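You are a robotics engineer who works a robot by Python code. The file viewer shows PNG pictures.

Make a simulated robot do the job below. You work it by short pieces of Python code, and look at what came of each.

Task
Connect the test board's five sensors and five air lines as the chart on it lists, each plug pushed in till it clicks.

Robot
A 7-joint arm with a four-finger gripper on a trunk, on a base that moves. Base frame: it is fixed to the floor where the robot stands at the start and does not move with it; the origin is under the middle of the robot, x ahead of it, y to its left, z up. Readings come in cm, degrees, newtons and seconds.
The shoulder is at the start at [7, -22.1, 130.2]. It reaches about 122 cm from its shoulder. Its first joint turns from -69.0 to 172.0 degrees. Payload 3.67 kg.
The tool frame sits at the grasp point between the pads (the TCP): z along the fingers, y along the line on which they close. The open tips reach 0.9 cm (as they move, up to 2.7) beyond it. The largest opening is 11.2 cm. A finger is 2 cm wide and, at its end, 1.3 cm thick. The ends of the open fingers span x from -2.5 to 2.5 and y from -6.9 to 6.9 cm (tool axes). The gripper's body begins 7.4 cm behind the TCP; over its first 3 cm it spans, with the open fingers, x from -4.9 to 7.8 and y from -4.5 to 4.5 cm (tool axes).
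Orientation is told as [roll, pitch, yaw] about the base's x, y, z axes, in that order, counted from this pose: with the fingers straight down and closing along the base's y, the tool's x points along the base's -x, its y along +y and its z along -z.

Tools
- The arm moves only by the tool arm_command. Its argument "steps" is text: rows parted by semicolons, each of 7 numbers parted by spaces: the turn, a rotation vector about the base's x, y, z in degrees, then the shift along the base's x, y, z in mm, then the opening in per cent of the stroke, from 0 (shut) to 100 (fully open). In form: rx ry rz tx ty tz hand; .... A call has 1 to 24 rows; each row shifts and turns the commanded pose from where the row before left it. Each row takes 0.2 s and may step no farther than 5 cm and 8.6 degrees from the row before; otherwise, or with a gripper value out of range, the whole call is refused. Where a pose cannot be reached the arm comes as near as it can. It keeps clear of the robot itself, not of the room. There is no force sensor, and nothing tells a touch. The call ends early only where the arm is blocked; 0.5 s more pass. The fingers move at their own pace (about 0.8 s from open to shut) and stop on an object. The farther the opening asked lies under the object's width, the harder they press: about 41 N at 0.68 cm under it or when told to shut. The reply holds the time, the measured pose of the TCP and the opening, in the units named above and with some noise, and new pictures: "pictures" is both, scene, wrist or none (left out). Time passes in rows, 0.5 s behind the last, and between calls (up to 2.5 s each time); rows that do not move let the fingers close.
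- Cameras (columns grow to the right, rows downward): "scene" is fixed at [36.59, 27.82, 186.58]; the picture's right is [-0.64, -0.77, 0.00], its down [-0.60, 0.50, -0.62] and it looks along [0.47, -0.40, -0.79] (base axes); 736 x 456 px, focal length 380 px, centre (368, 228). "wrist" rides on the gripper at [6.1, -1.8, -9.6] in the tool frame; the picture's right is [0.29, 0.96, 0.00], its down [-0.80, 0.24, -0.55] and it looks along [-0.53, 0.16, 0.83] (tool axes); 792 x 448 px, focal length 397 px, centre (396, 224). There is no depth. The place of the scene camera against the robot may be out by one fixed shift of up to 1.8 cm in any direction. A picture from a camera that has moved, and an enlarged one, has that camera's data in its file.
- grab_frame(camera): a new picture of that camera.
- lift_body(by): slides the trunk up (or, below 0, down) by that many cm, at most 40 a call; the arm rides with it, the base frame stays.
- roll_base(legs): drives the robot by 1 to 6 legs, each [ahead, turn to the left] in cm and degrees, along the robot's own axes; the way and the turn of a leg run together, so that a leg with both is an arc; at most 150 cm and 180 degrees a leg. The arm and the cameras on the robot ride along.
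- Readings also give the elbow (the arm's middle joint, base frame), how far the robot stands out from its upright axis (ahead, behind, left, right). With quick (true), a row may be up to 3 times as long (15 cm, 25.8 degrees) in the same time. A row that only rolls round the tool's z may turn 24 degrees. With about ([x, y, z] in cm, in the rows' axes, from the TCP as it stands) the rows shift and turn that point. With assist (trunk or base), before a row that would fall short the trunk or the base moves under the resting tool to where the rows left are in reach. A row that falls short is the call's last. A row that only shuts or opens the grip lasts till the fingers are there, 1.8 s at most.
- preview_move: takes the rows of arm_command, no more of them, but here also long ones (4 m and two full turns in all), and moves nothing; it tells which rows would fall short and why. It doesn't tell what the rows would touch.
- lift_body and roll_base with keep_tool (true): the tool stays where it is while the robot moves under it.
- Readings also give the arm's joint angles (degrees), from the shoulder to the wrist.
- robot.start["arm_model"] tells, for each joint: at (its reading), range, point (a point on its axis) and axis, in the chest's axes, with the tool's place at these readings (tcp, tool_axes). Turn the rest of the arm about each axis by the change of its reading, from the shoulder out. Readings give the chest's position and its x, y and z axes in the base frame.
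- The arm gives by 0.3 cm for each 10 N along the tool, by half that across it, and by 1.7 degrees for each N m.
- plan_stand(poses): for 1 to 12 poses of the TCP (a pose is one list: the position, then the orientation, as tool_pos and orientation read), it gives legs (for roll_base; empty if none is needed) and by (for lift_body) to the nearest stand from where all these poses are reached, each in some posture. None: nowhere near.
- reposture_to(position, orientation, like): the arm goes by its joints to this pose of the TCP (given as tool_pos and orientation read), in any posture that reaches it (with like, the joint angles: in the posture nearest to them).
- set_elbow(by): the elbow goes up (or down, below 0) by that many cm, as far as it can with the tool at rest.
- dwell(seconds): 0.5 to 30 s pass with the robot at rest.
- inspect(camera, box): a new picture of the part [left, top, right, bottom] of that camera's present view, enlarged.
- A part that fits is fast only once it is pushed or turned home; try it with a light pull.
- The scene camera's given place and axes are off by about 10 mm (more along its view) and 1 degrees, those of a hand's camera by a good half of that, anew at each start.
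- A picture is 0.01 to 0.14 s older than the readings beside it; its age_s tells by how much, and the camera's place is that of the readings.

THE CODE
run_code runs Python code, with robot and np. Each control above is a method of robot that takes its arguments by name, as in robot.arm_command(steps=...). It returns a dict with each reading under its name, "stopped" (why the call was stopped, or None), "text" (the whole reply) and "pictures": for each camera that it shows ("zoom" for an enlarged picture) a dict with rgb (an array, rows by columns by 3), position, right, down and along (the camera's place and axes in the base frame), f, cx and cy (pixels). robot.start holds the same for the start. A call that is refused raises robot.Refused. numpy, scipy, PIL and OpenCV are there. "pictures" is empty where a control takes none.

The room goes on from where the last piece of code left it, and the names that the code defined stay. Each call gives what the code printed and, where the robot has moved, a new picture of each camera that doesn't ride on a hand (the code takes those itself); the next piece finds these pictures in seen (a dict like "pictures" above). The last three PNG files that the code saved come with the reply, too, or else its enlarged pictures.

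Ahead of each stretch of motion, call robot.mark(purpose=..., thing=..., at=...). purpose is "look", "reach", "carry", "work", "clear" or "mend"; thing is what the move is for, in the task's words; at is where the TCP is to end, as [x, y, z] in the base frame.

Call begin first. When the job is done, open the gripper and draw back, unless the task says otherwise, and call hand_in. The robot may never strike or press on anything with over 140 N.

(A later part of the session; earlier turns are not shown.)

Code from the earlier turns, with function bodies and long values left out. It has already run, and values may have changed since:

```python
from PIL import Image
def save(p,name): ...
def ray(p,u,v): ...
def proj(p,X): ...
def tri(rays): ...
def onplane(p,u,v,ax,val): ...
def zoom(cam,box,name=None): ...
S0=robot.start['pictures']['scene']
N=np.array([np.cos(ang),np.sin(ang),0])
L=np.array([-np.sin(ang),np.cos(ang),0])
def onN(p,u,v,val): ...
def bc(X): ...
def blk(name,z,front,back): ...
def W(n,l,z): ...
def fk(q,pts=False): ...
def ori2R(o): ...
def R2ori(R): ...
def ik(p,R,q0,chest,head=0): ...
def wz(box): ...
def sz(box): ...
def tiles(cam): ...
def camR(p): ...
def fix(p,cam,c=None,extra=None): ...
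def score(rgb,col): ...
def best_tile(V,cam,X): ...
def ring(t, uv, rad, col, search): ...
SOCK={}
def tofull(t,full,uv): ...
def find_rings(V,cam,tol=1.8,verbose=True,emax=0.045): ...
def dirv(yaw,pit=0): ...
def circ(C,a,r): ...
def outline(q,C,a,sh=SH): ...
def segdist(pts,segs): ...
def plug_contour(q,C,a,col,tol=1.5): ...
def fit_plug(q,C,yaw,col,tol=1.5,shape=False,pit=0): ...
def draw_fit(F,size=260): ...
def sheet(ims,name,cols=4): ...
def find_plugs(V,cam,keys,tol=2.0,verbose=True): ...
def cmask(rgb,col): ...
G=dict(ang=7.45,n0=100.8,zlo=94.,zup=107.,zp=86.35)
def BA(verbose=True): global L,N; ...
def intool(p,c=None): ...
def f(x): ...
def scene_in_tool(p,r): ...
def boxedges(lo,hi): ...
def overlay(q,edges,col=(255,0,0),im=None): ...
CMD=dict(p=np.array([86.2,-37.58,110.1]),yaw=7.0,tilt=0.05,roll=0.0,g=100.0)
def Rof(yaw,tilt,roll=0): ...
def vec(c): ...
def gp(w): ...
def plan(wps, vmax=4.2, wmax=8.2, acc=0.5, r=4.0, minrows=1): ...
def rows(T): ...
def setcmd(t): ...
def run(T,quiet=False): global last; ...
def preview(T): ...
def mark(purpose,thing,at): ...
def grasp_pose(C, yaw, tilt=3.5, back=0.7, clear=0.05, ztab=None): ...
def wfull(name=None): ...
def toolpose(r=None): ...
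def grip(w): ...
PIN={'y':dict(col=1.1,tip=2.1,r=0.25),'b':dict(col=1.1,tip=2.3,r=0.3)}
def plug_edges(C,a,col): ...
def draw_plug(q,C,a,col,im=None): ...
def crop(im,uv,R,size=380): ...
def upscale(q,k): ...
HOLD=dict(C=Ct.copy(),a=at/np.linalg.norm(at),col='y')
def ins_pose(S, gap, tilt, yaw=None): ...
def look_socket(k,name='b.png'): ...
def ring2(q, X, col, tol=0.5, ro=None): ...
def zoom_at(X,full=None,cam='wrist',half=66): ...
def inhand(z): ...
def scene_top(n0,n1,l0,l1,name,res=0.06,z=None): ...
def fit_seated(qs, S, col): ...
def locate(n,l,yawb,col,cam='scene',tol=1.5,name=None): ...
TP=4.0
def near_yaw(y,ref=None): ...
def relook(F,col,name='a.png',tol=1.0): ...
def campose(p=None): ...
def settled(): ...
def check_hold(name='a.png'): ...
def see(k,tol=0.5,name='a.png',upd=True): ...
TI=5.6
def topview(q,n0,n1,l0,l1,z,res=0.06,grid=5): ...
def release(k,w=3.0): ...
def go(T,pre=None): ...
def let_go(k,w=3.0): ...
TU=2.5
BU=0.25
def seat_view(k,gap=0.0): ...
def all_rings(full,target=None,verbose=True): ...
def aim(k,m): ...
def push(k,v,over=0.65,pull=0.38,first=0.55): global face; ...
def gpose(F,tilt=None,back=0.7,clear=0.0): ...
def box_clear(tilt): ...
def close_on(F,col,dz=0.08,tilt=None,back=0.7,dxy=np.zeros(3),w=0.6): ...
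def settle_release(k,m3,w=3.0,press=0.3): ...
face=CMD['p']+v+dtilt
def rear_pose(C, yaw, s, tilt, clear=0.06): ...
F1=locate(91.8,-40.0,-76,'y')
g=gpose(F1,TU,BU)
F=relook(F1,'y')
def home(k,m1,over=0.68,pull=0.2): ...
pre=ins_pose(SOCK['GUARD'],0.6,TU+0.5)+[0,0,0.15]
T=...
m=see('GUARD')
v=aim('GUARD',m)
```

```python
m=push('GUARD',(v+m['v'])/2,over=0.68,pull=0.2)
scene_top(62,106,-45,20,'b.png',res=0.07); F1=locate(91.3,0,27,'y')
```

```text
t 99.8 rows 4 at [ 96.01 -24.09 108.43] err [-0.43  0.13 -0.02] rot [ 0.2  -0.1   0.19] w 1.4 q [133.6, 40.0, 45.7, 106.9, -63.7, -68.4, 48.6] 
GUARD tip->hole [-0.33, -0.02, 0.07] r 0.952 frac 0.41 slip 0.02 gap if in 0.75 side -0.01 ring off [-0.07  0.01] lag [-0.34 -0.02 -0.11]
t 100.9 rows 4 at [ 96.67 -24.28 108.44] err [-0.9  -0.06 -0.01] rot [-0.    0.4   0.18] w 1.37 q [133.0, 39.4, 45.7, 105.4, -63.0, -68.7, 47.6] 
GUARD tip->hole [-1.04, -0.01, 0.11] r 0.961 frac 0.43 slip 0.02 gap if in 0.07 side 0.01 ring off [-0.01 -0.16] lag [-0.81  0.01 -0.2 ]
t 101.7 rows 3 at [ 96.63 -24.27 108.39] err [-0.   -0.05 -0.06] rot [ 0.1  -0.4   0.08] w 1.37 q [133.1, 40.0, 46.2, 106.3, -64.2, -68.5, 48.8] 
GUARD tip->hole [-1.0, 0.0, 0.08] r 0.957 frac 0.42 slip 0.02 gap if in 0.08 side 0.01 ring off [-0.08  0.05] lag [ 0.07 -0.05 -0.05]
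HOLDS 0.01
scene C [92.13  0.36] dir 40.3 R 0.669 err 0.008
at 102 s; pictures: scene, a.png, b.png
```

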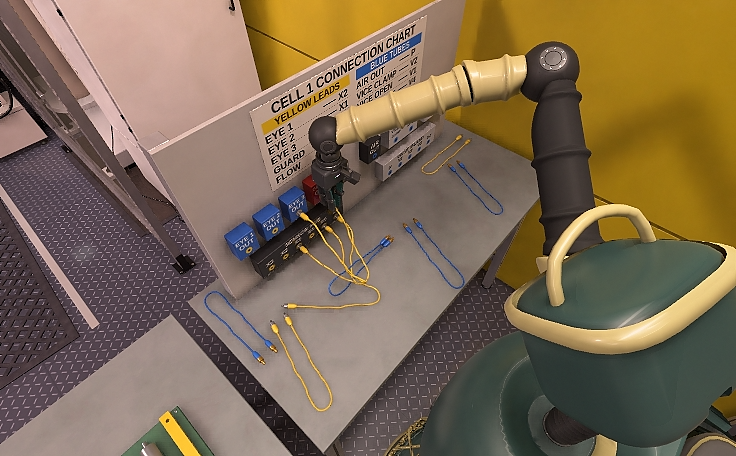

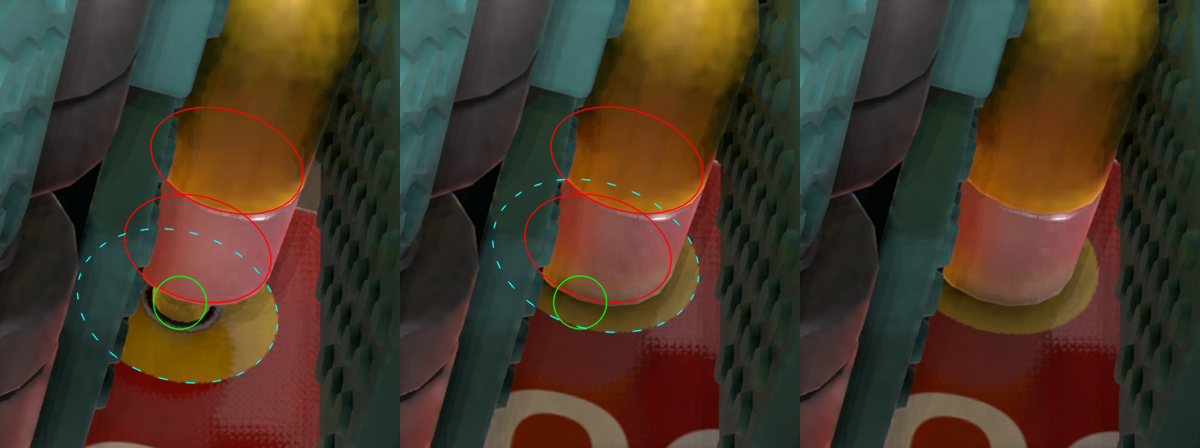

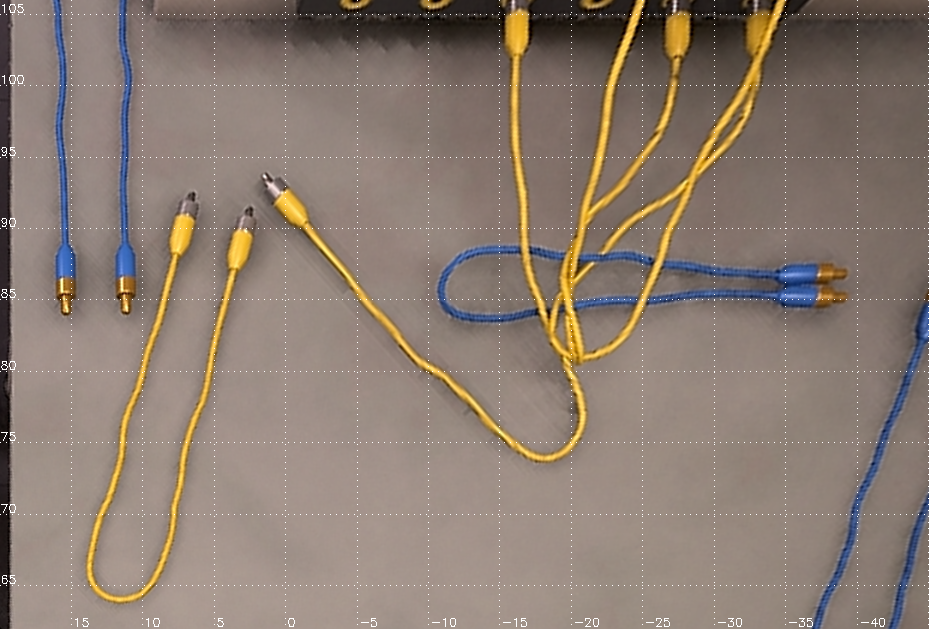

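```python
let_go('GUARD')
g=gpose(F1,TU,0.7); mark('reach','free plug of the X3 lead',g)
T=plan([dict(p=CMD['p']+[0,0,5]-N*3.5,r=3),dict(p=W(88,-4,112),yaw=F1['yaw']-10,tilt=TU,r=7),dict(p=g+[0,0,2.5],yaw=F1['yaw'],g=gp(2.3))]); preview(T); r=run(T)
F=relook(F1,'y'); e=settled()
```

```text
t 102.4 rows 1 at [ 96.26 -24.26 108.4 ] err [-0.38 -0.04 -0.05] rot [-0.1  -0.    0.07] w 2.94 q [133.1, 39.9, 46.1, 106.4, -64.1, -68.7, 48.8] 
13 every row is in reach
t 105.6 rows 13 at [89.47 -1.75 90.09] err [-0.15  0.02 -0.07] rot [0.01 0.14 0.18] w 2.35 q [116.9, 20.5, 50.7, 111.6, -75.4, -53.4, 36.7] 
wrist C [92.26  0.45] moved [0.13 0.09] dir 40.7 R 0.694 err 0.007
settled err [-0.01  0.03  0.03] rot [0.05 0.   0.2 ]
at 106 s; pictures: scene, a.png
```

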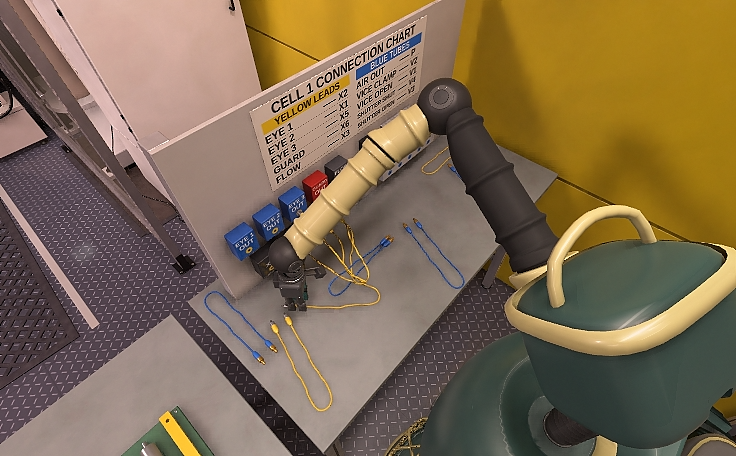

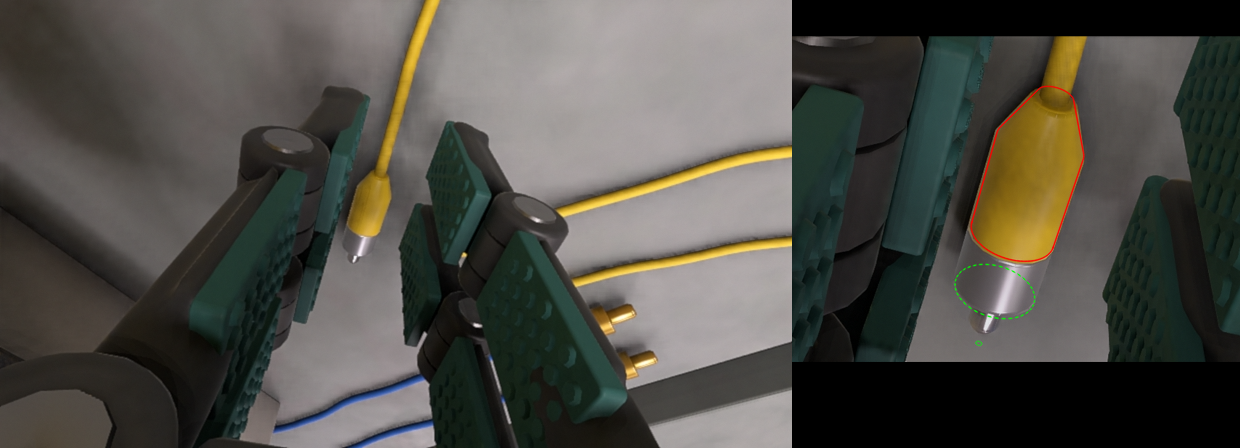

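```python
print(last['chest position'],last['robot x, y, heading'])
close_on(F,'y',tilt=TU,back=0.6,dxy=N*0.1-L*0.08); check_hold('c.png'); assert 1.25<last['grip_width']<1.5
pre=ins_pose(SOCK['FLOW'],0.6,TU+0.5)+[0,0,0.08]+N*0.1; mark('carry','yellow lead plug to FLOW',pre)
T=plan([dict(p=CMD['p']+[0,0,12]-N*4,r=7),dict(p=W(78,-14,112),yaw=G['ang']+15,tilt=TU+0.5,r=8),dict(p=W(80,-33,111),yaw=G['ang'],r=7),dict(p=pre-N*4,r=2),dict(p=pre)],vmax=4.2,acc=0.45); preview(T); r=run(T)
m=see('FLOW'); v=aim('FLOW',m); wfull('b.png')
```

```text
[24.02, 1.55, 118.13] [23.97, 1.54, 6.9]
t 107.4 rows 4 at [89.75 -1.75 87.8 ] err [-0.2  -0.04  0.06] rot [ 0.07 -0.08  0.29] w 1.35 q [115.1, 19.7, 49.8, 110.8, -77.4, -52.1, 37.1] 
in-hand z measured 2.21 if tips on table 2.26
in hand [-3.09  0.    2.24] shift -0.0
17 every row is in reach
t 111.3 rows 17 at [ 94.93 -32.63 108.44] err [-0.16  0.04 -0.1 ] rot [ 0.1  -0.1   0.16] w 1.35 q [136.5, 47.7, 42.3, 107.8, -66.3, -70.8, 43.0] 
FLOW tip->hole [0.69, -0.1, 0.03] r 0.963 frac 0.52 slip -0.0 gap if in 1.71 side -0.1 ring off [-0.08 -0.1 ] lag [-0.22  0.   -0.2 ]
['X1 r0.961 f1.00', 'X2 r0.961 f0.98', 'X3 r0.959 f0.40 (no)', 'X4 r0.968 f1.00', 'X5 r0.946 f0.15 (no)', 'EYE3 r0.962 f0.69 (no)', 'FLOW r0.963 f0.52']
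aim [ 0.68 -0.11  0.05] d [ 0.03  0.06  0.03  0.01 -0.03  0.02] cal [ 0.37  0.18  0.64  0.93 -0.12 -0.28] {'ang': 7.92, 'n0': 100.91, 'zlo': 93.42, 'zup': 106.4, 'zp': 85.68}
at 111 s; pictures: scene, c.png, a.png, b.png
```

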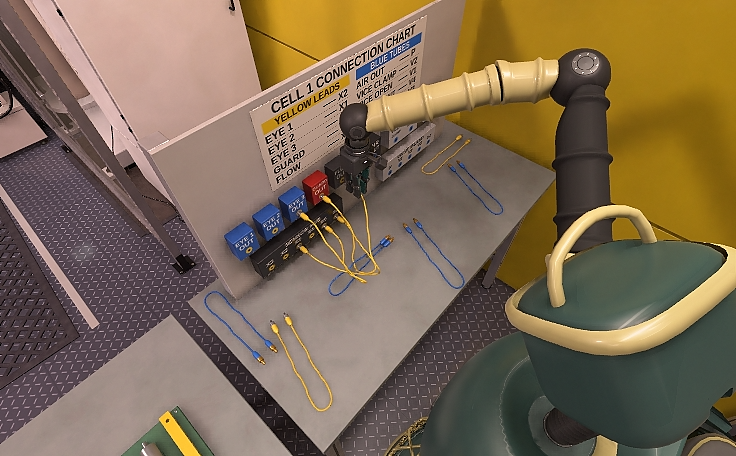

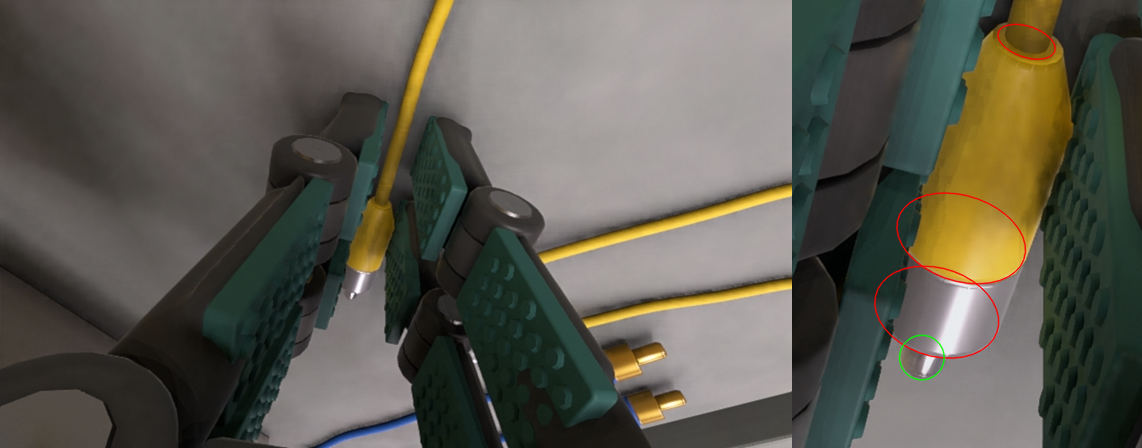

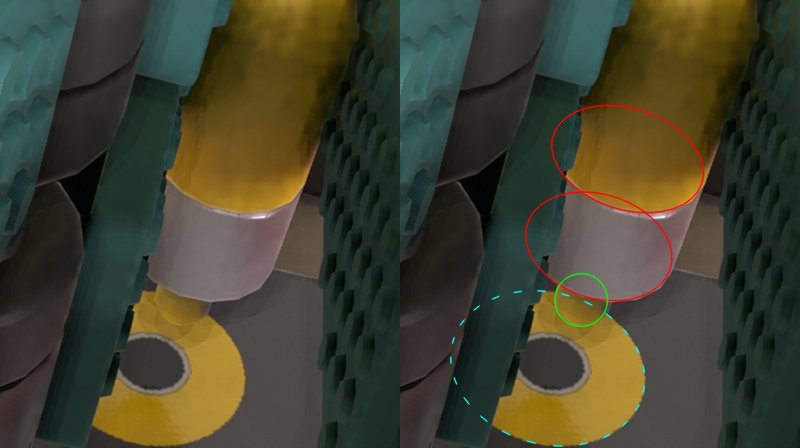

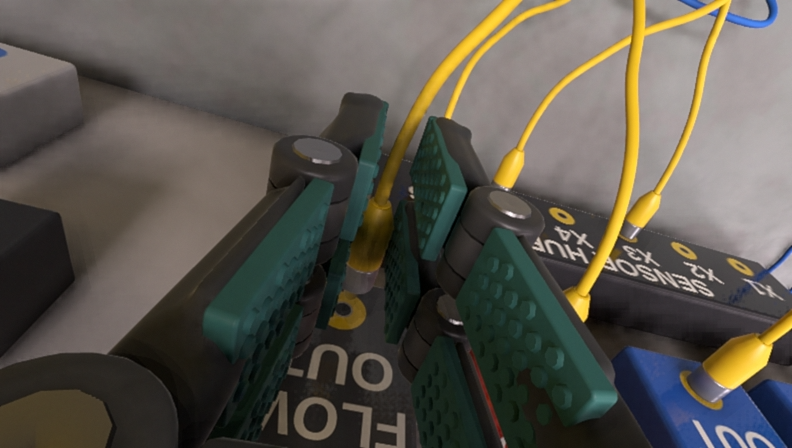

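```python
m=push('FLOW',(v+m['v'])/2,over=0.65,pull=0.2)
scene_top(58,112,-106,-40,'b.png',res=0.07); F1=locate(93.9,-96.5,-91,'y'); F2=locate(98.2,-97.3,-91,'y')
```

```text
t 112.3 rows 4 at [ 96.   -32.64 108.57] err [-0.34  0.1  -0.01] rot [-0.    0.1   0.16] w 1.35 q [135.8, 46.9, 42.4, 106.1, -65.6, -70.8, 41.8] 
FLOW tip->hole [-0.42, -0.0, 0.03] r 0.951 frac 0.42 slip 0.01 gap if in 0.62 side 0.0 ring off [-0.05  0.12] lag [-0.24  0.01 -0.1 ]
t 113.4 rows 4 at [ 96.69 -32.66 108.5 ] err [-0.74  0.08 -0.08] rot [-0.    0.7   0.16] w 1.35 q [135.2, 46.0, 42.4, 104.5, -64.6, -71.3, 40.9] 
FLOW tip->hole [-1.0, -0.01, -0.01] r 0.968 frac 0.42 slip 0.01 gap if in -0.0 side -0.01 ring off [ 0.   -0.05] lag [-0.87  0.06 -0.06]
t 114.3 rows 3 at [ 96.64 -32.74 108.44] err [ 0.07 -0.   -0.14] rot [ 0.1  -0.2   0.16] w 1.35 q [135.5, 46.8, 42.7, 105.6, -65.8, -70.9, 41.8] 
FLOW tip->hole [-1.0, -0.01, 0.01] r 0.957 frac 0.42 slip 0.01 gap if in 0.01 side -0.01 ring off [-0.02  0.08] lag [ 0.04  0.06 -0.1 ]
HOLDS 0.018
scene C [ 93.91 -97.84] dir -91.2 R 0.67 err 0.01
scene C [ 98.09 -97.87] dir -91.1 R 0.666 err 0.01
at 114 s; pictures: scene, a.png, b.png
```

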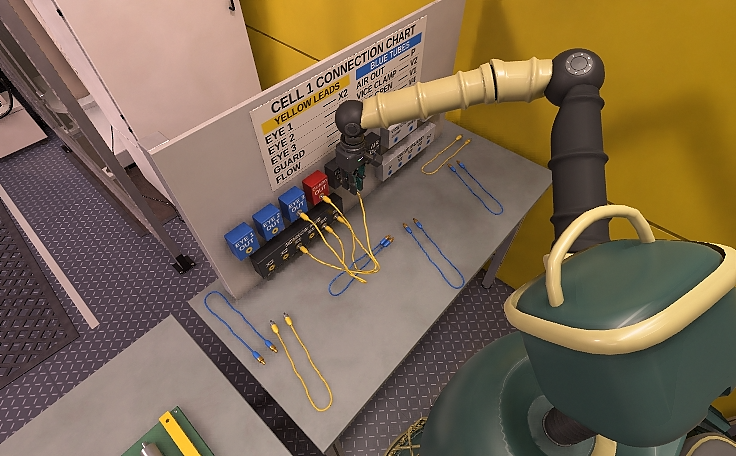

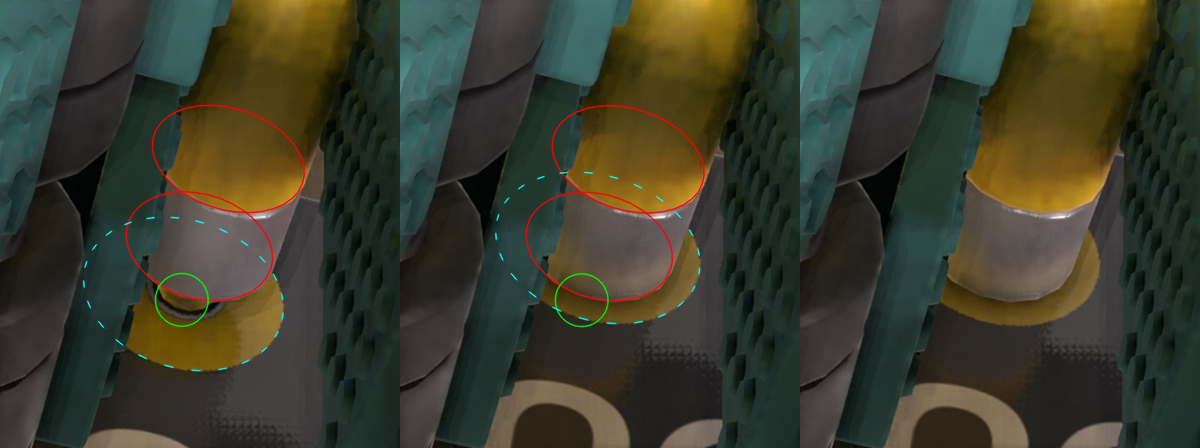

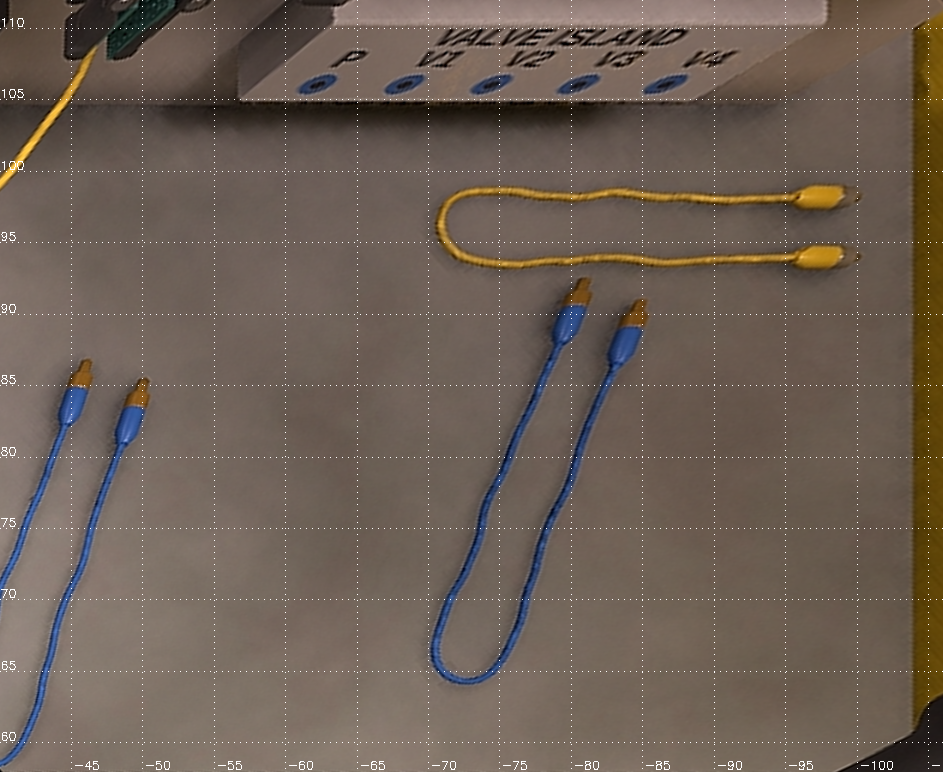

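```python
q=fix(S0,'scene'); print('wall foot',bc(onplane(q,497,278,2,0)),bc(onplane(q,710,419,2,0)))
let_go('FLOW')
g=gpose(F1); mark('reach','far right yellow lead plug',g)
T=plan([dict(p=CMD['p']+[0,0,4]-N*4-L*2,r=3),dict(p=W(88,-80,104),yaw=F1['yaw']+15,tilt=TP,r=12),dict(p=g+[0,0,3],yaw=F1['yaw'])],vmax=4.6); preview(T); r=run(T)
print(bc(np.array(last['elbow'])))
F=relook(F1,'y'); e=settled()
```

```text
wall foot [  61.75 -108.4     0.  ] [ -45.67 -107.33    0.  ]
t 115.0 rows 1 at [ 96.41 -32.7  108.4 ] err [-0.16  0.04 -0.18] rot [ 0.2  -0.2   0.17] w 3.05 q [135.6, 46.9, 42.7, 105.7, -65.8, -70.9, 41.8] 
18 every row is in reach
t 119.2 rows 18 at [ 94.13 -94.74  90.56] err [ 0.15 -0.25 -0.15] rot [-0.01 -0.3   0.  ] w 3.05 q [121.9, 63.7, 26.7, 56.1, -63.6, -69.2, 71.4] 
[ 52.04 -70.54 128.64]
wrist C [ 93.75 -98.06] moved [-0.16 -0.21] dir -91.0 R 0.713 err 0.087
settled err [-0.08 -0.41 -0.19] rot [ 0.02 -0.19  0.03]
at 119 s; pictures: scene, a.png
```

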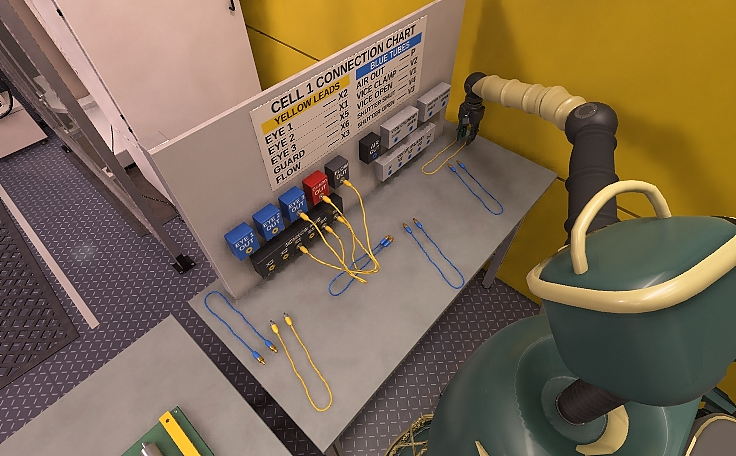

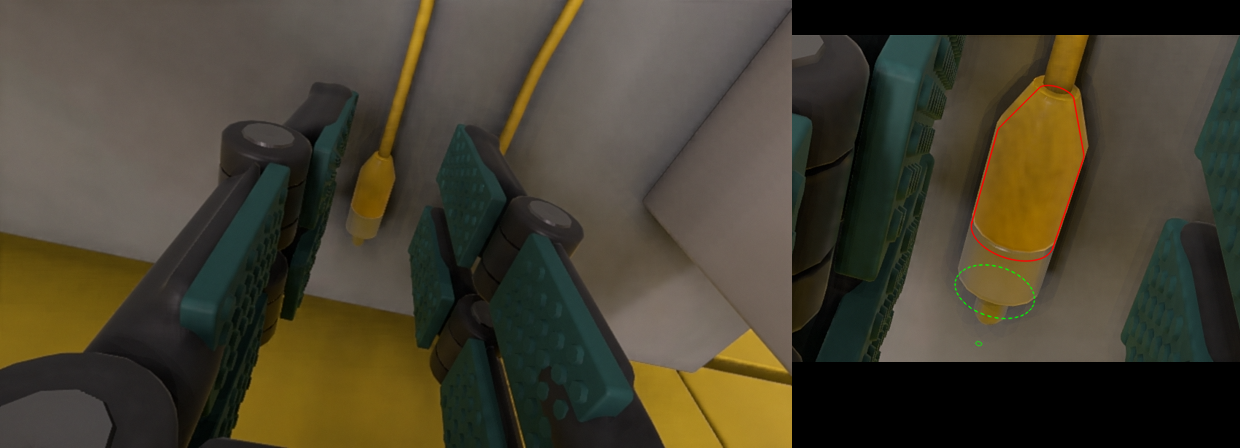

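```python
F=dict(C=W(93.8,-97.82,G['zp']),yaw=F1['yaw'])
close_on(F,'y',dxy=L*0.28,dz=0.12); check_hold('a.png'); print(box_clear(4.8))
```

```text
t 121.5 rows 4 at [ 93.87 -94.31  87.91] err [-0.   -0.12  0.08] rot [-0.11 -0.3  -0.1 ] w 1.42 q [117.7, 63.3, 27.1, 54.3, -61.1, -66.6, 69.8] 
in-hand z measured 2.43 if tips on table 2.42
in hand [-3.3   0.    2.43] shift 0.11
0.4176481759767296
at 122 s; pictures: scene, a.png
```

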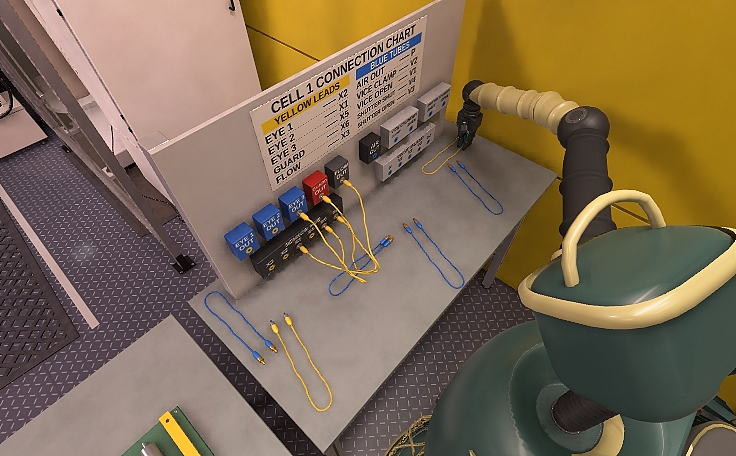

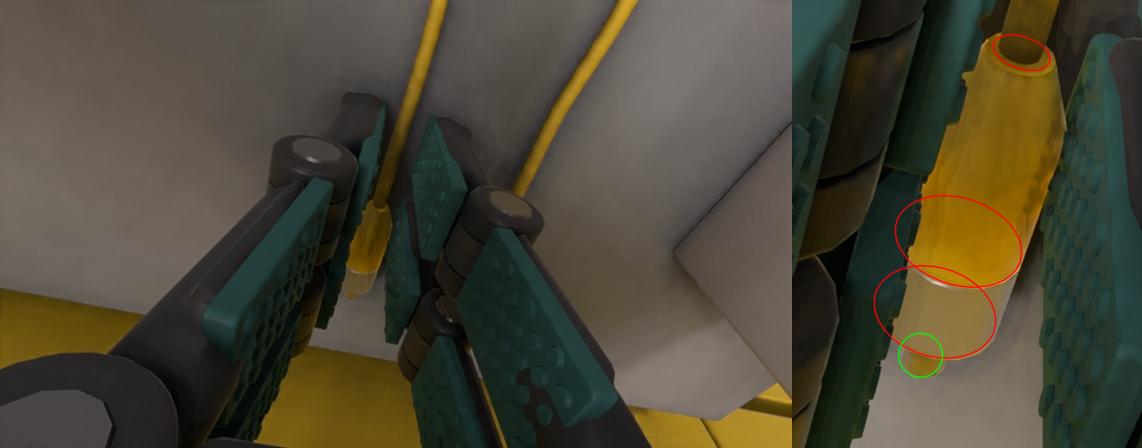

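```python
pre=ins_pose(SOCK['X2'],0.6,TI); mark('carry','yellow lead to X2',pre)
T=plan([dict(p=W(92.5,-91,112),r=10),dict(p=W(91.5,-72,139),yaw=CMD['yaw']+15)],vmax=4.2,acc=0.3); preview(T); r=run(T)
wfull('a.png'); save(sz([330,20,560,260]),'b.png')
```

```text
17 every row is in reach
t 126.1 rows 17 at [ 91.39 -72.17 138.61] err [-0.11 -0.17 -0.39] rot [ 0.1   0.02 -0.12] w 1.42 q [157.5, 53.7, 30.9, 67.7, -63.8, -103.7, 72.9]
at 126 s; pictures: scene, a.png, b.png
```

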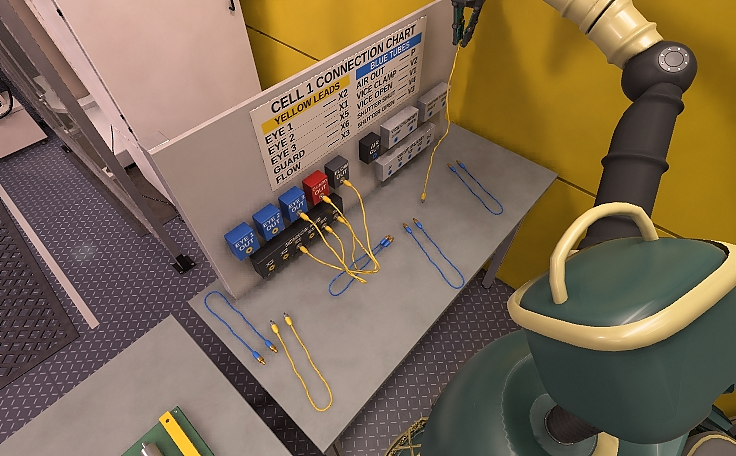

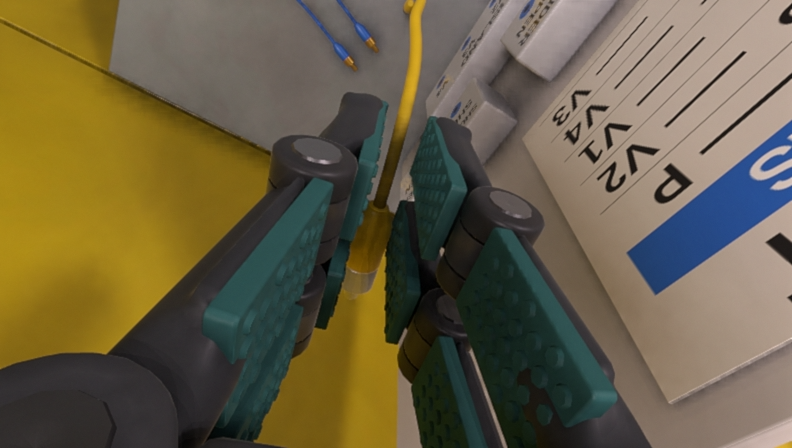

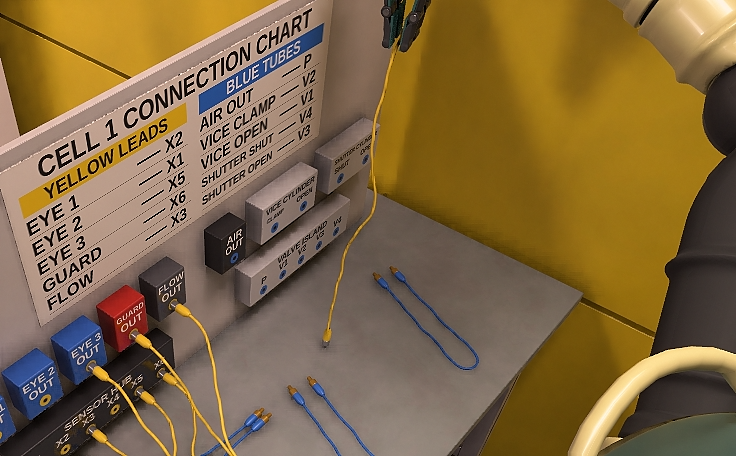

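```python
qs=fix(S0,'scene'); qw=fix(wfull(),'wrist')
X,e=tri([ray(qs,422.3,199),ray(qw,408,6)]); print(bc(X),e)
for l in (-62,-65,-68): o,d=ray(qs,422,202.5); print(bc(o+d*(l-o@L)/(d@L)))
T=plan([dict(p=W(80,-50,141),yaw=G['ang']-50,r=12),dict(p=W(77,-12,140),yaw=G['ang']-25)],vmax=4.2,acc=0.25); preview(T)
```

```text
[ 95.6  -74.36  68.07] [1.651973531634734, 1.6519735316347202]
[ 90.15 -62.    80.37]
[ 91.91 -65.    76.63]
[ 93.67 -68.    72.88]
19 every row is in reach
at 129 s; pictures: scene
```

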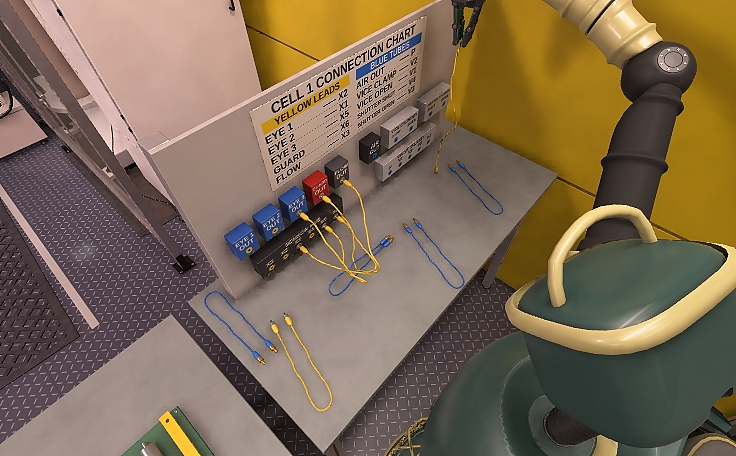

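```python
zs=sz([400,120,480,210]); save(zs,'a.png'); w_=wfull('b.png'); print(zs['age_s'],w_['age_s'])
```

```text
0.028 0.039
at 132 s; pictures: a.png, b.png
```

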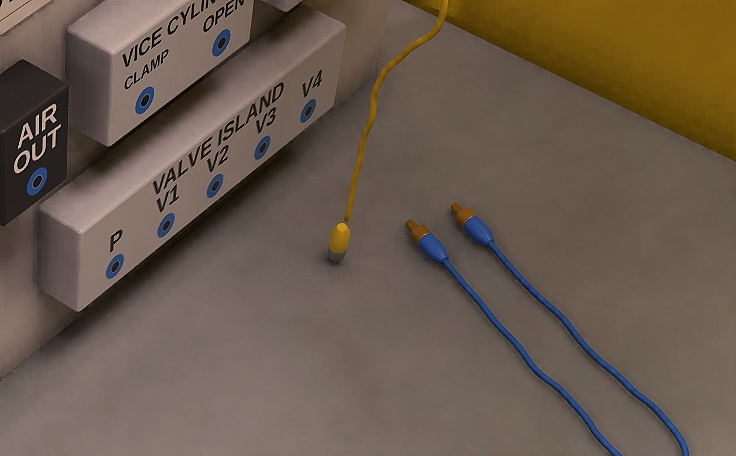

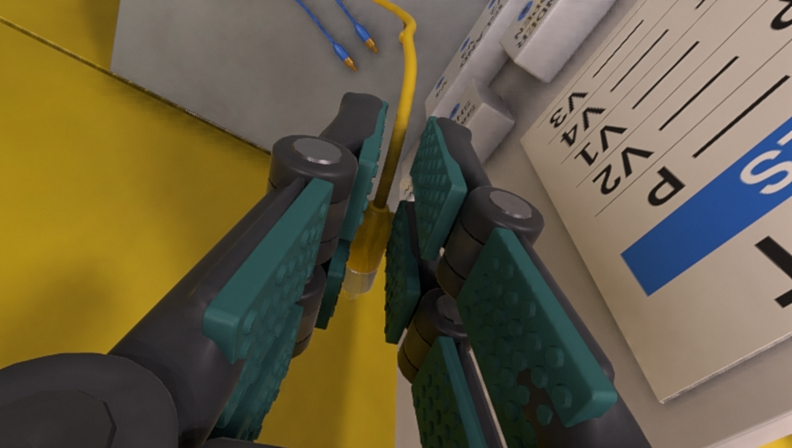

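```python
X,e=tri([ray(fix(zs,'scene'),339,240),ray(fix(w_,'wrist'),403,38)]); print(bc(X),e); print(bc(onplane(fix(zs,'scene'),336,263,2,85.2)))
zs2_=sz([400,120,480,210]); print(np.abs(zs2_['rgb'].astype(int)-zs['rgb']).max())
```

```text
[ 95.13 -76.87  84.62] [0.6562659153248362, 0.6562659153248347]
[ 94.06 -73.76  85.2 ]
120
at 134 s; pictures: 539_zoom.png
```

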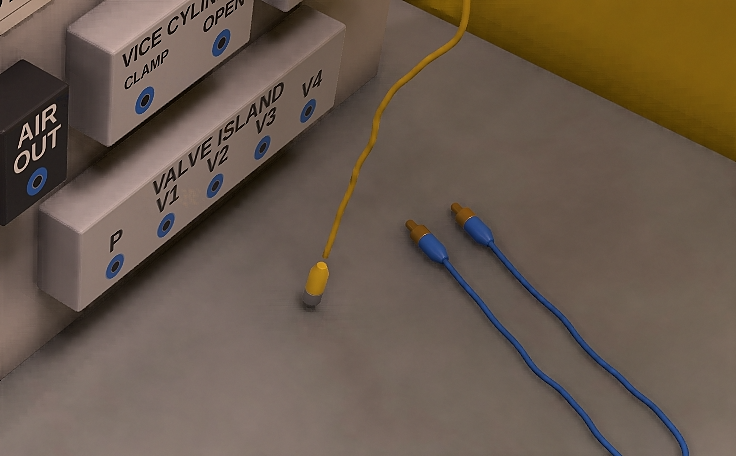

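```python
T=plan([dict(p=W(87,-69,144),r=4),dict(p=W(74,-56,144.5),yaw=G['ang']-45,r=10),dict(p=W(71.5,-32,144),yaw=G['ang']-20)],vmax=4.2,acc=0.145); r=preview(T)
if r.get('every row is in reach') is not None or 'every row is in reach' in r['text']: r=run(T)
save(sz([330,100,560,340]),'b.png')
```

```text
19 would fall short: row 11, 12, 13, 14, 15, 16, 17, 18, 19 (row 11: the arm would meet the robot's body; short by 2.9 cm and 4.0 degrees; another posture of the arm reaches the last pose; with assist the robot looks for a place from which the rows are in reach)
at 137 s; pictures: scene, b.png
```

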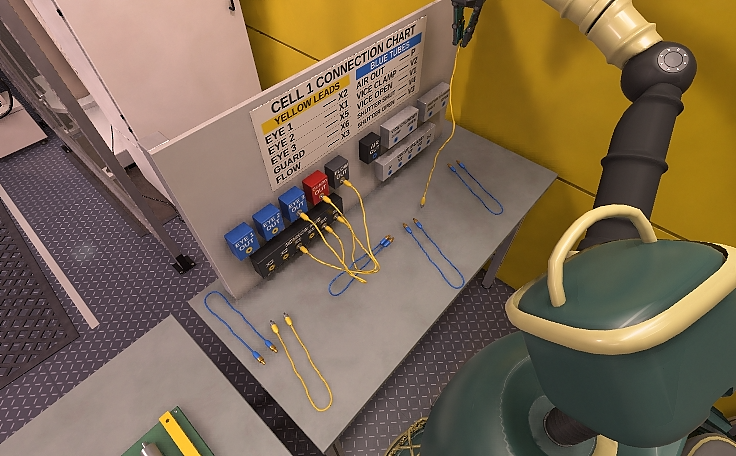

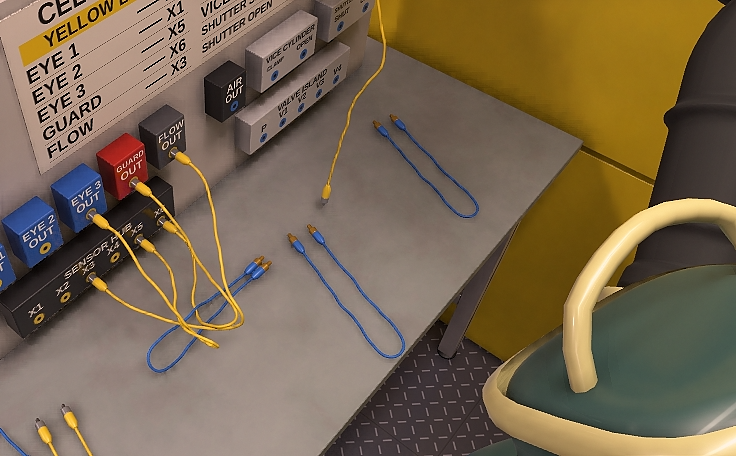

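```python
for z_,n_,y_,tl in [(144,76,-20,4),(139,72,-20,4),(134,72,-20,4),(144,72,-60,4),(144,72,-20,-15),(144,72,-20,25),(132,72,-20,4)]:
    T=plan([dict(p=W(87,-69,z_),r=4),dict(p=W(n_+2,-56,z_),yaw=G['ang']+(y_-70)/2,tilt=tl,r=10),dict(p=W(n_,-32,z_),yaw=G['ang']+y_)],vmax=4.2,acc=0.145); print(z_,n_,y_,tl,end=': '); preview(T)
```

```text
144 76 -20 4: 18 every row is in reach
139 72 -20 4: 18 every row is in reach
134 72 -20 4: 19 every row is in reach
144 72 -60 4: 19 would fall short: row 11, 12, 13, 14, 15, 16, 17, 18 (row 11: the arm would meet the robot's body; short by 3.0 cm and 1.0 degrees; another posture of the arm reaches the last pose; with assist the robot looks for a place from which the rows are in reach)
144 72 -20 -15: 19 would fall short: row 13, 14, 15, 16, 17, 18 (row 13: the arm would meet the robot's body; short by 2.5 cm and 3.0 degrees; another posture of the arm reaches the last pose; with assist the robot looks for a place from which the rows are in reach)
144 72 -20 25: 19 every row is in reach
132 72 -20 4: 19 every row is in reach
at 139 s; pictures: scene
```

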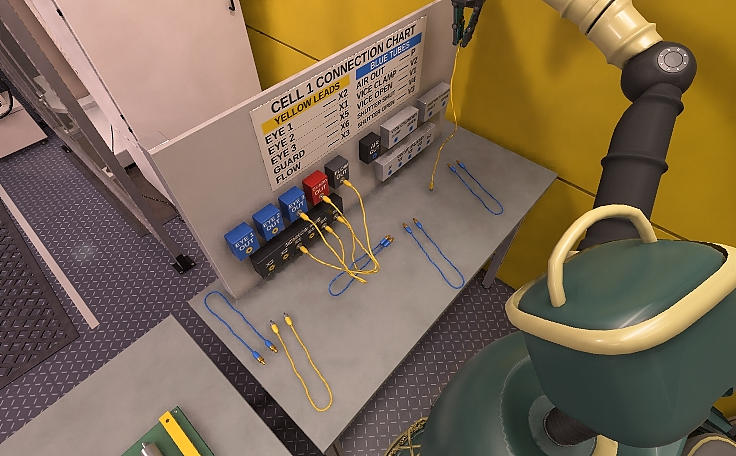

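```python
def ok(r): return 'every row is in reach' in r['text']
T=plan([dict(p=W(87,-69,143.5),r=4),dict(p=W(77,-56,143.5),yaw=G['ang']-42,tilt=10,r=10),dict(p=W(74.5,-32,143),yaw=G['ang']-15)],vmax=4.2,acc=0.145); r=preview(T)
if ok(r): r=run(T)
save(sz([330,100,560,340]),'b.png')
```

```text
18 every row is in reach
t 146.5 rows 18 at [ 74.24 -31.79 142.76] err [-0.26  0.21 -0.24] rot [0.05 0.19 0.08] w 1.42 q [163.3, 55.1, 59.5, 112.5, -51.7, -102.3, 65.0]
at 147 s; pictures: scene, b.png
```

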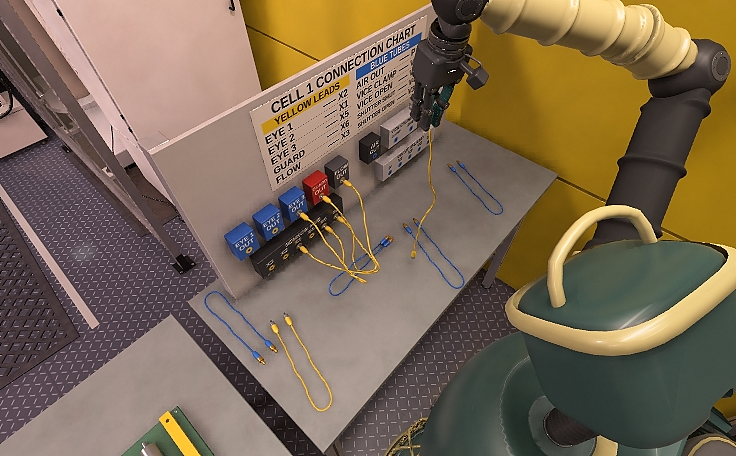

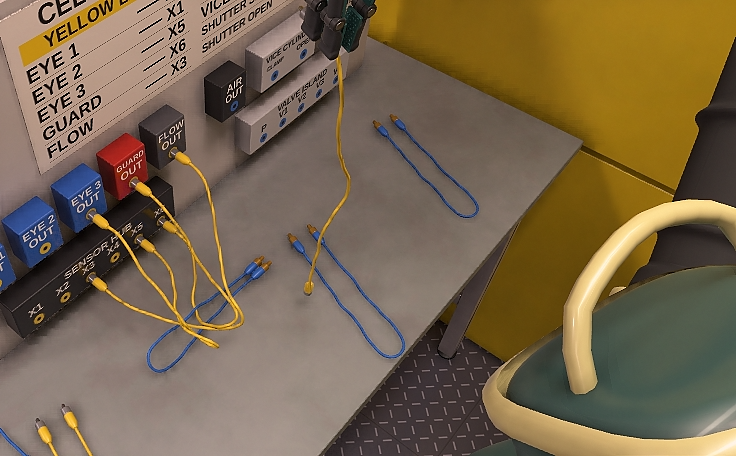

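```python
pre=ins_pose(SOCK['X2'],0.6,TI)+[0,0,0.1]+N*0.1; mark('carry','yellow lead plug to X2',pre)
T=plan([dict(p=W(74,-17,132),r=10),dict(p=W(79,-5,112),yaw=G['ang'],tilt=TI,r=10),dict(p=pre-N*6+L*0.8+[0,0,1],r=4),dict(p=pre)],vmax=4.0,acc=0.25); r=preview(T)
if ok(r):
    r=run(T); m=see('X2'); v=aim('X2',m); wfull('b.png'); scene_top(56,106,-48,20,'c.png',res=0.08)
```

```text
21 every row is in reach
t 151.0 rows 21 at [94.59 -7.77 95.54] err [-0.2   0.12 -0.01] rot [-0.    0.1   0.08] w 1.42 q [120.2, 26.2, 51.0, 109.0, -75.4, -58.2, 69.8] 
X2 tip->hole [0.66, -0.07, -0.06] r 0.956 frac 0.49 slip 0.02 gap if in 1.57 side -0.08 ring off [-0.02  0.02] lag [-0.13  0.01 -0.04]
['X2 r0.957 f0.48', 'X3 r0.953 f0.13 (no)', 'X4 r0.957 f1.00']
aim [ 0.62 -0.07 -0.03] d [-0.01  0.01 -0.   -0.01  0.    0.02] cal [ 0.37  0.18  0.64  0.93 -0.13 -0.28] {'ang': 7.92, 'n0': 100.91, 'zlo': 93.42, 'zup': 106.4, 'zp': 85.69}
at 151 s; pictures: scene, a.png, b.png, c.png
```

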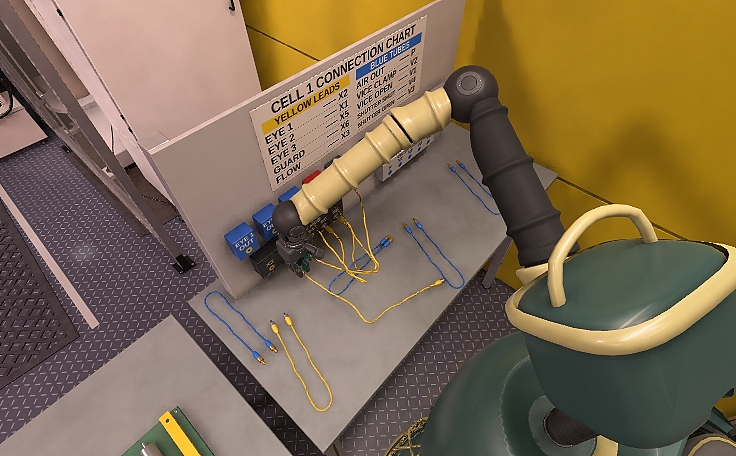

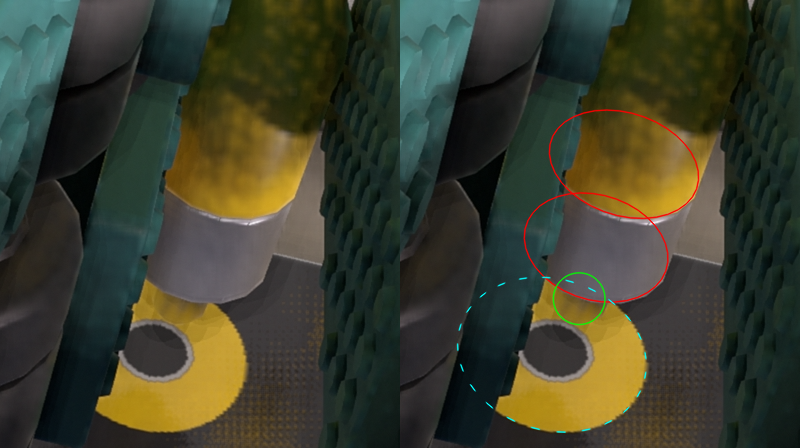

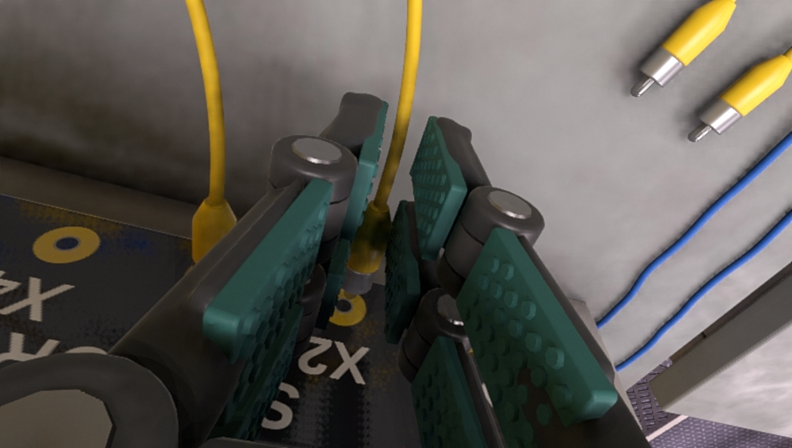

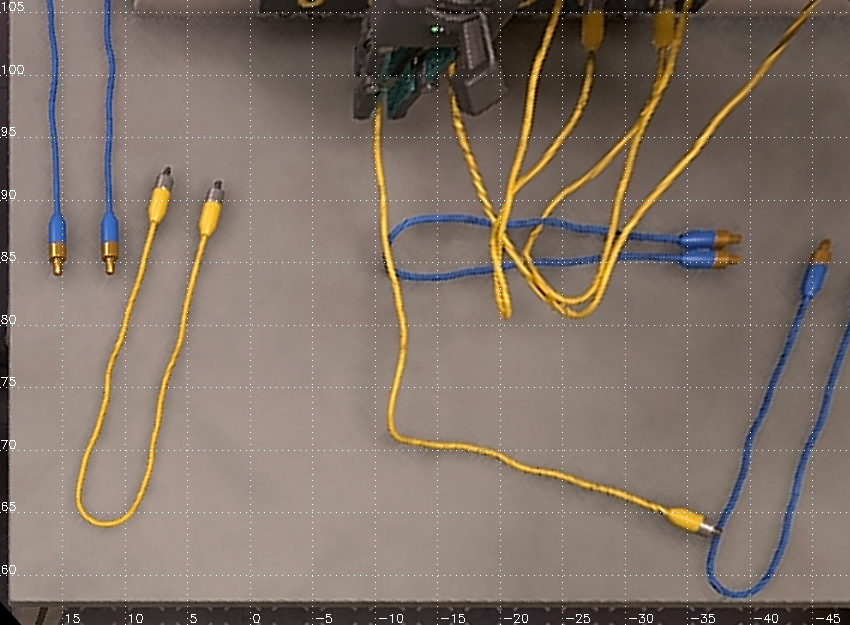

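```python
m=push('X2',(v+m['v'])/2,over=0.62,pull=0.2)
F1=locate(89.5,3.0,-14,'y'); F2=locate(90.6,7.2,-14,'y')
```

```text
t 152.2 rows 4 at [95.78 -7.95 95.58] err [-0.21  0.    0.08] rot [ 0.    0.2  -0.02] w 1.42 q [119.8, 25.8, 50.9, 107.4, -74.7, -58.3, 68.5] 
X2 tip->hole [-0.41, -0.0, 0.01] r 0.962 frac 0.41 slip 0.02 gap if in 0.62 side 0.0 ring off [0.07 0.01] lag [-0.31  0.12 -0.01]
t 153.2 rows 4 at [96.33 -7.81 95.58] err [-0.73  0.14  0.08] rot [-0.2   1.   -0.04] w 1.42 q [119.2, 25.7, 51.5, 105.9, -73.5, -59.4, 67.1] 
X2 tip->hole [-0.98, -0.0, -0.03] r 0.963 frac 0.42 slip 0.02 gap if in 0.02 side -0.0 ring off [ 0.12 -0.01] lag [-0.78  0.18  0.06]
t 154.0 rows 3 at [96.3  -7.83 95.56] err [0.09 0.12 0.06] rot [-0.2   0.   -0.04] w 1.42 q [119.8, 25.7, 51.0, 106.8, -74.6, -58.5, 68.3] 
X2 tip->hole [-0.98, -0.01, -0.02] r 0.959 frac 0.42 slip 0.02 gap if in 0.03 side -0.01 ring off [-0.07  0.02] lag [ 0.05  0.   -0.02]
HOLDS 0.011
scene C [89.43  3.09] dir -14.8 R 0.685 err 0.007
scene C [90.5   7.14] dir -14.7 R 0.685 err 0.008
at 154 s; pictures: scene, a.png
```

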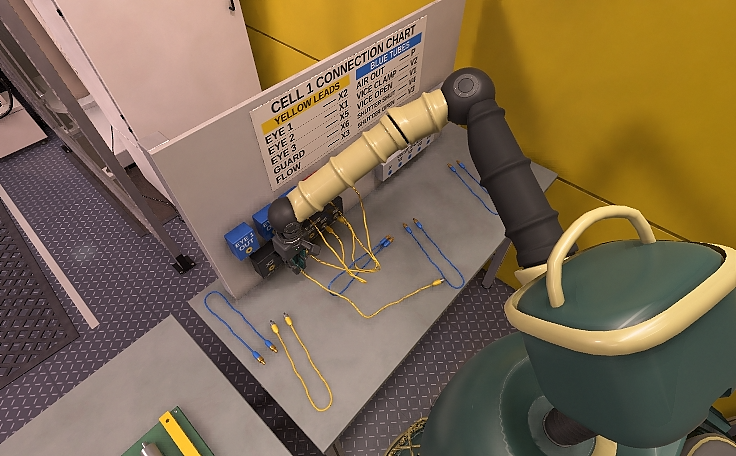

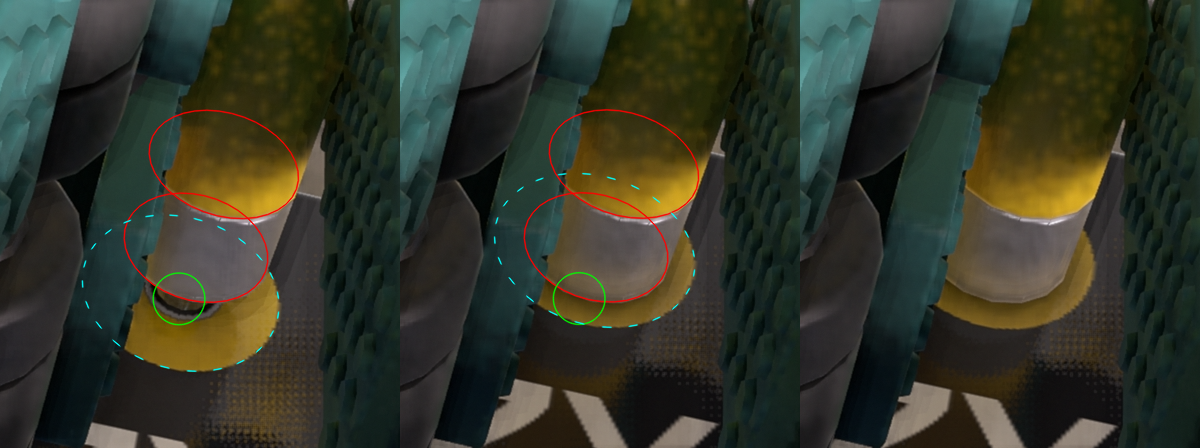

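```python
let_go('X2')
g=gpose(F1); mark('reach','last yellow lead plug',g)
T=plan([dict(p=CMD['p']+[0,0,4]-N*3,r=2.5),dict(p=g+[0,0,8]-L*2+N*1.5,yaw=F1['yaw'],tilt=TP,r=4),dict(p=g+[0,0,3])]); preview(T); r=run(T)
F=relook(F1,'y'); e=settled()
```

```text
t 154.6 rows 1 at [96.02 -7.83 95.32] err [-0.2   0.12 -0.18] rot [-0.1  -0.1  -0.03] w 2.96 q [119.9, 25.7, 51.0, 107.2, -74.8, -58.3, 68.6] 
7 every row is in reach
t 156.5 rows 7 at [86.1   3.96 90.7 ] err [-0.1   0.01 -0.02] rot [-0.05 -0.19  0.1 ] w 2.96 q [119.1, 12.7, 51.4, 113.1, -76.4, -53.0, 100.8] 
wrist C [89.34  3.19] moved [-0.09  0.1 ] dir -14.9 R 0.689 err 0.007
settled err [-0.06  0.15 -0.07] rot [ 0.01 -0.15  0.2 ]
at 156 s; pictures: scene, a.png
```

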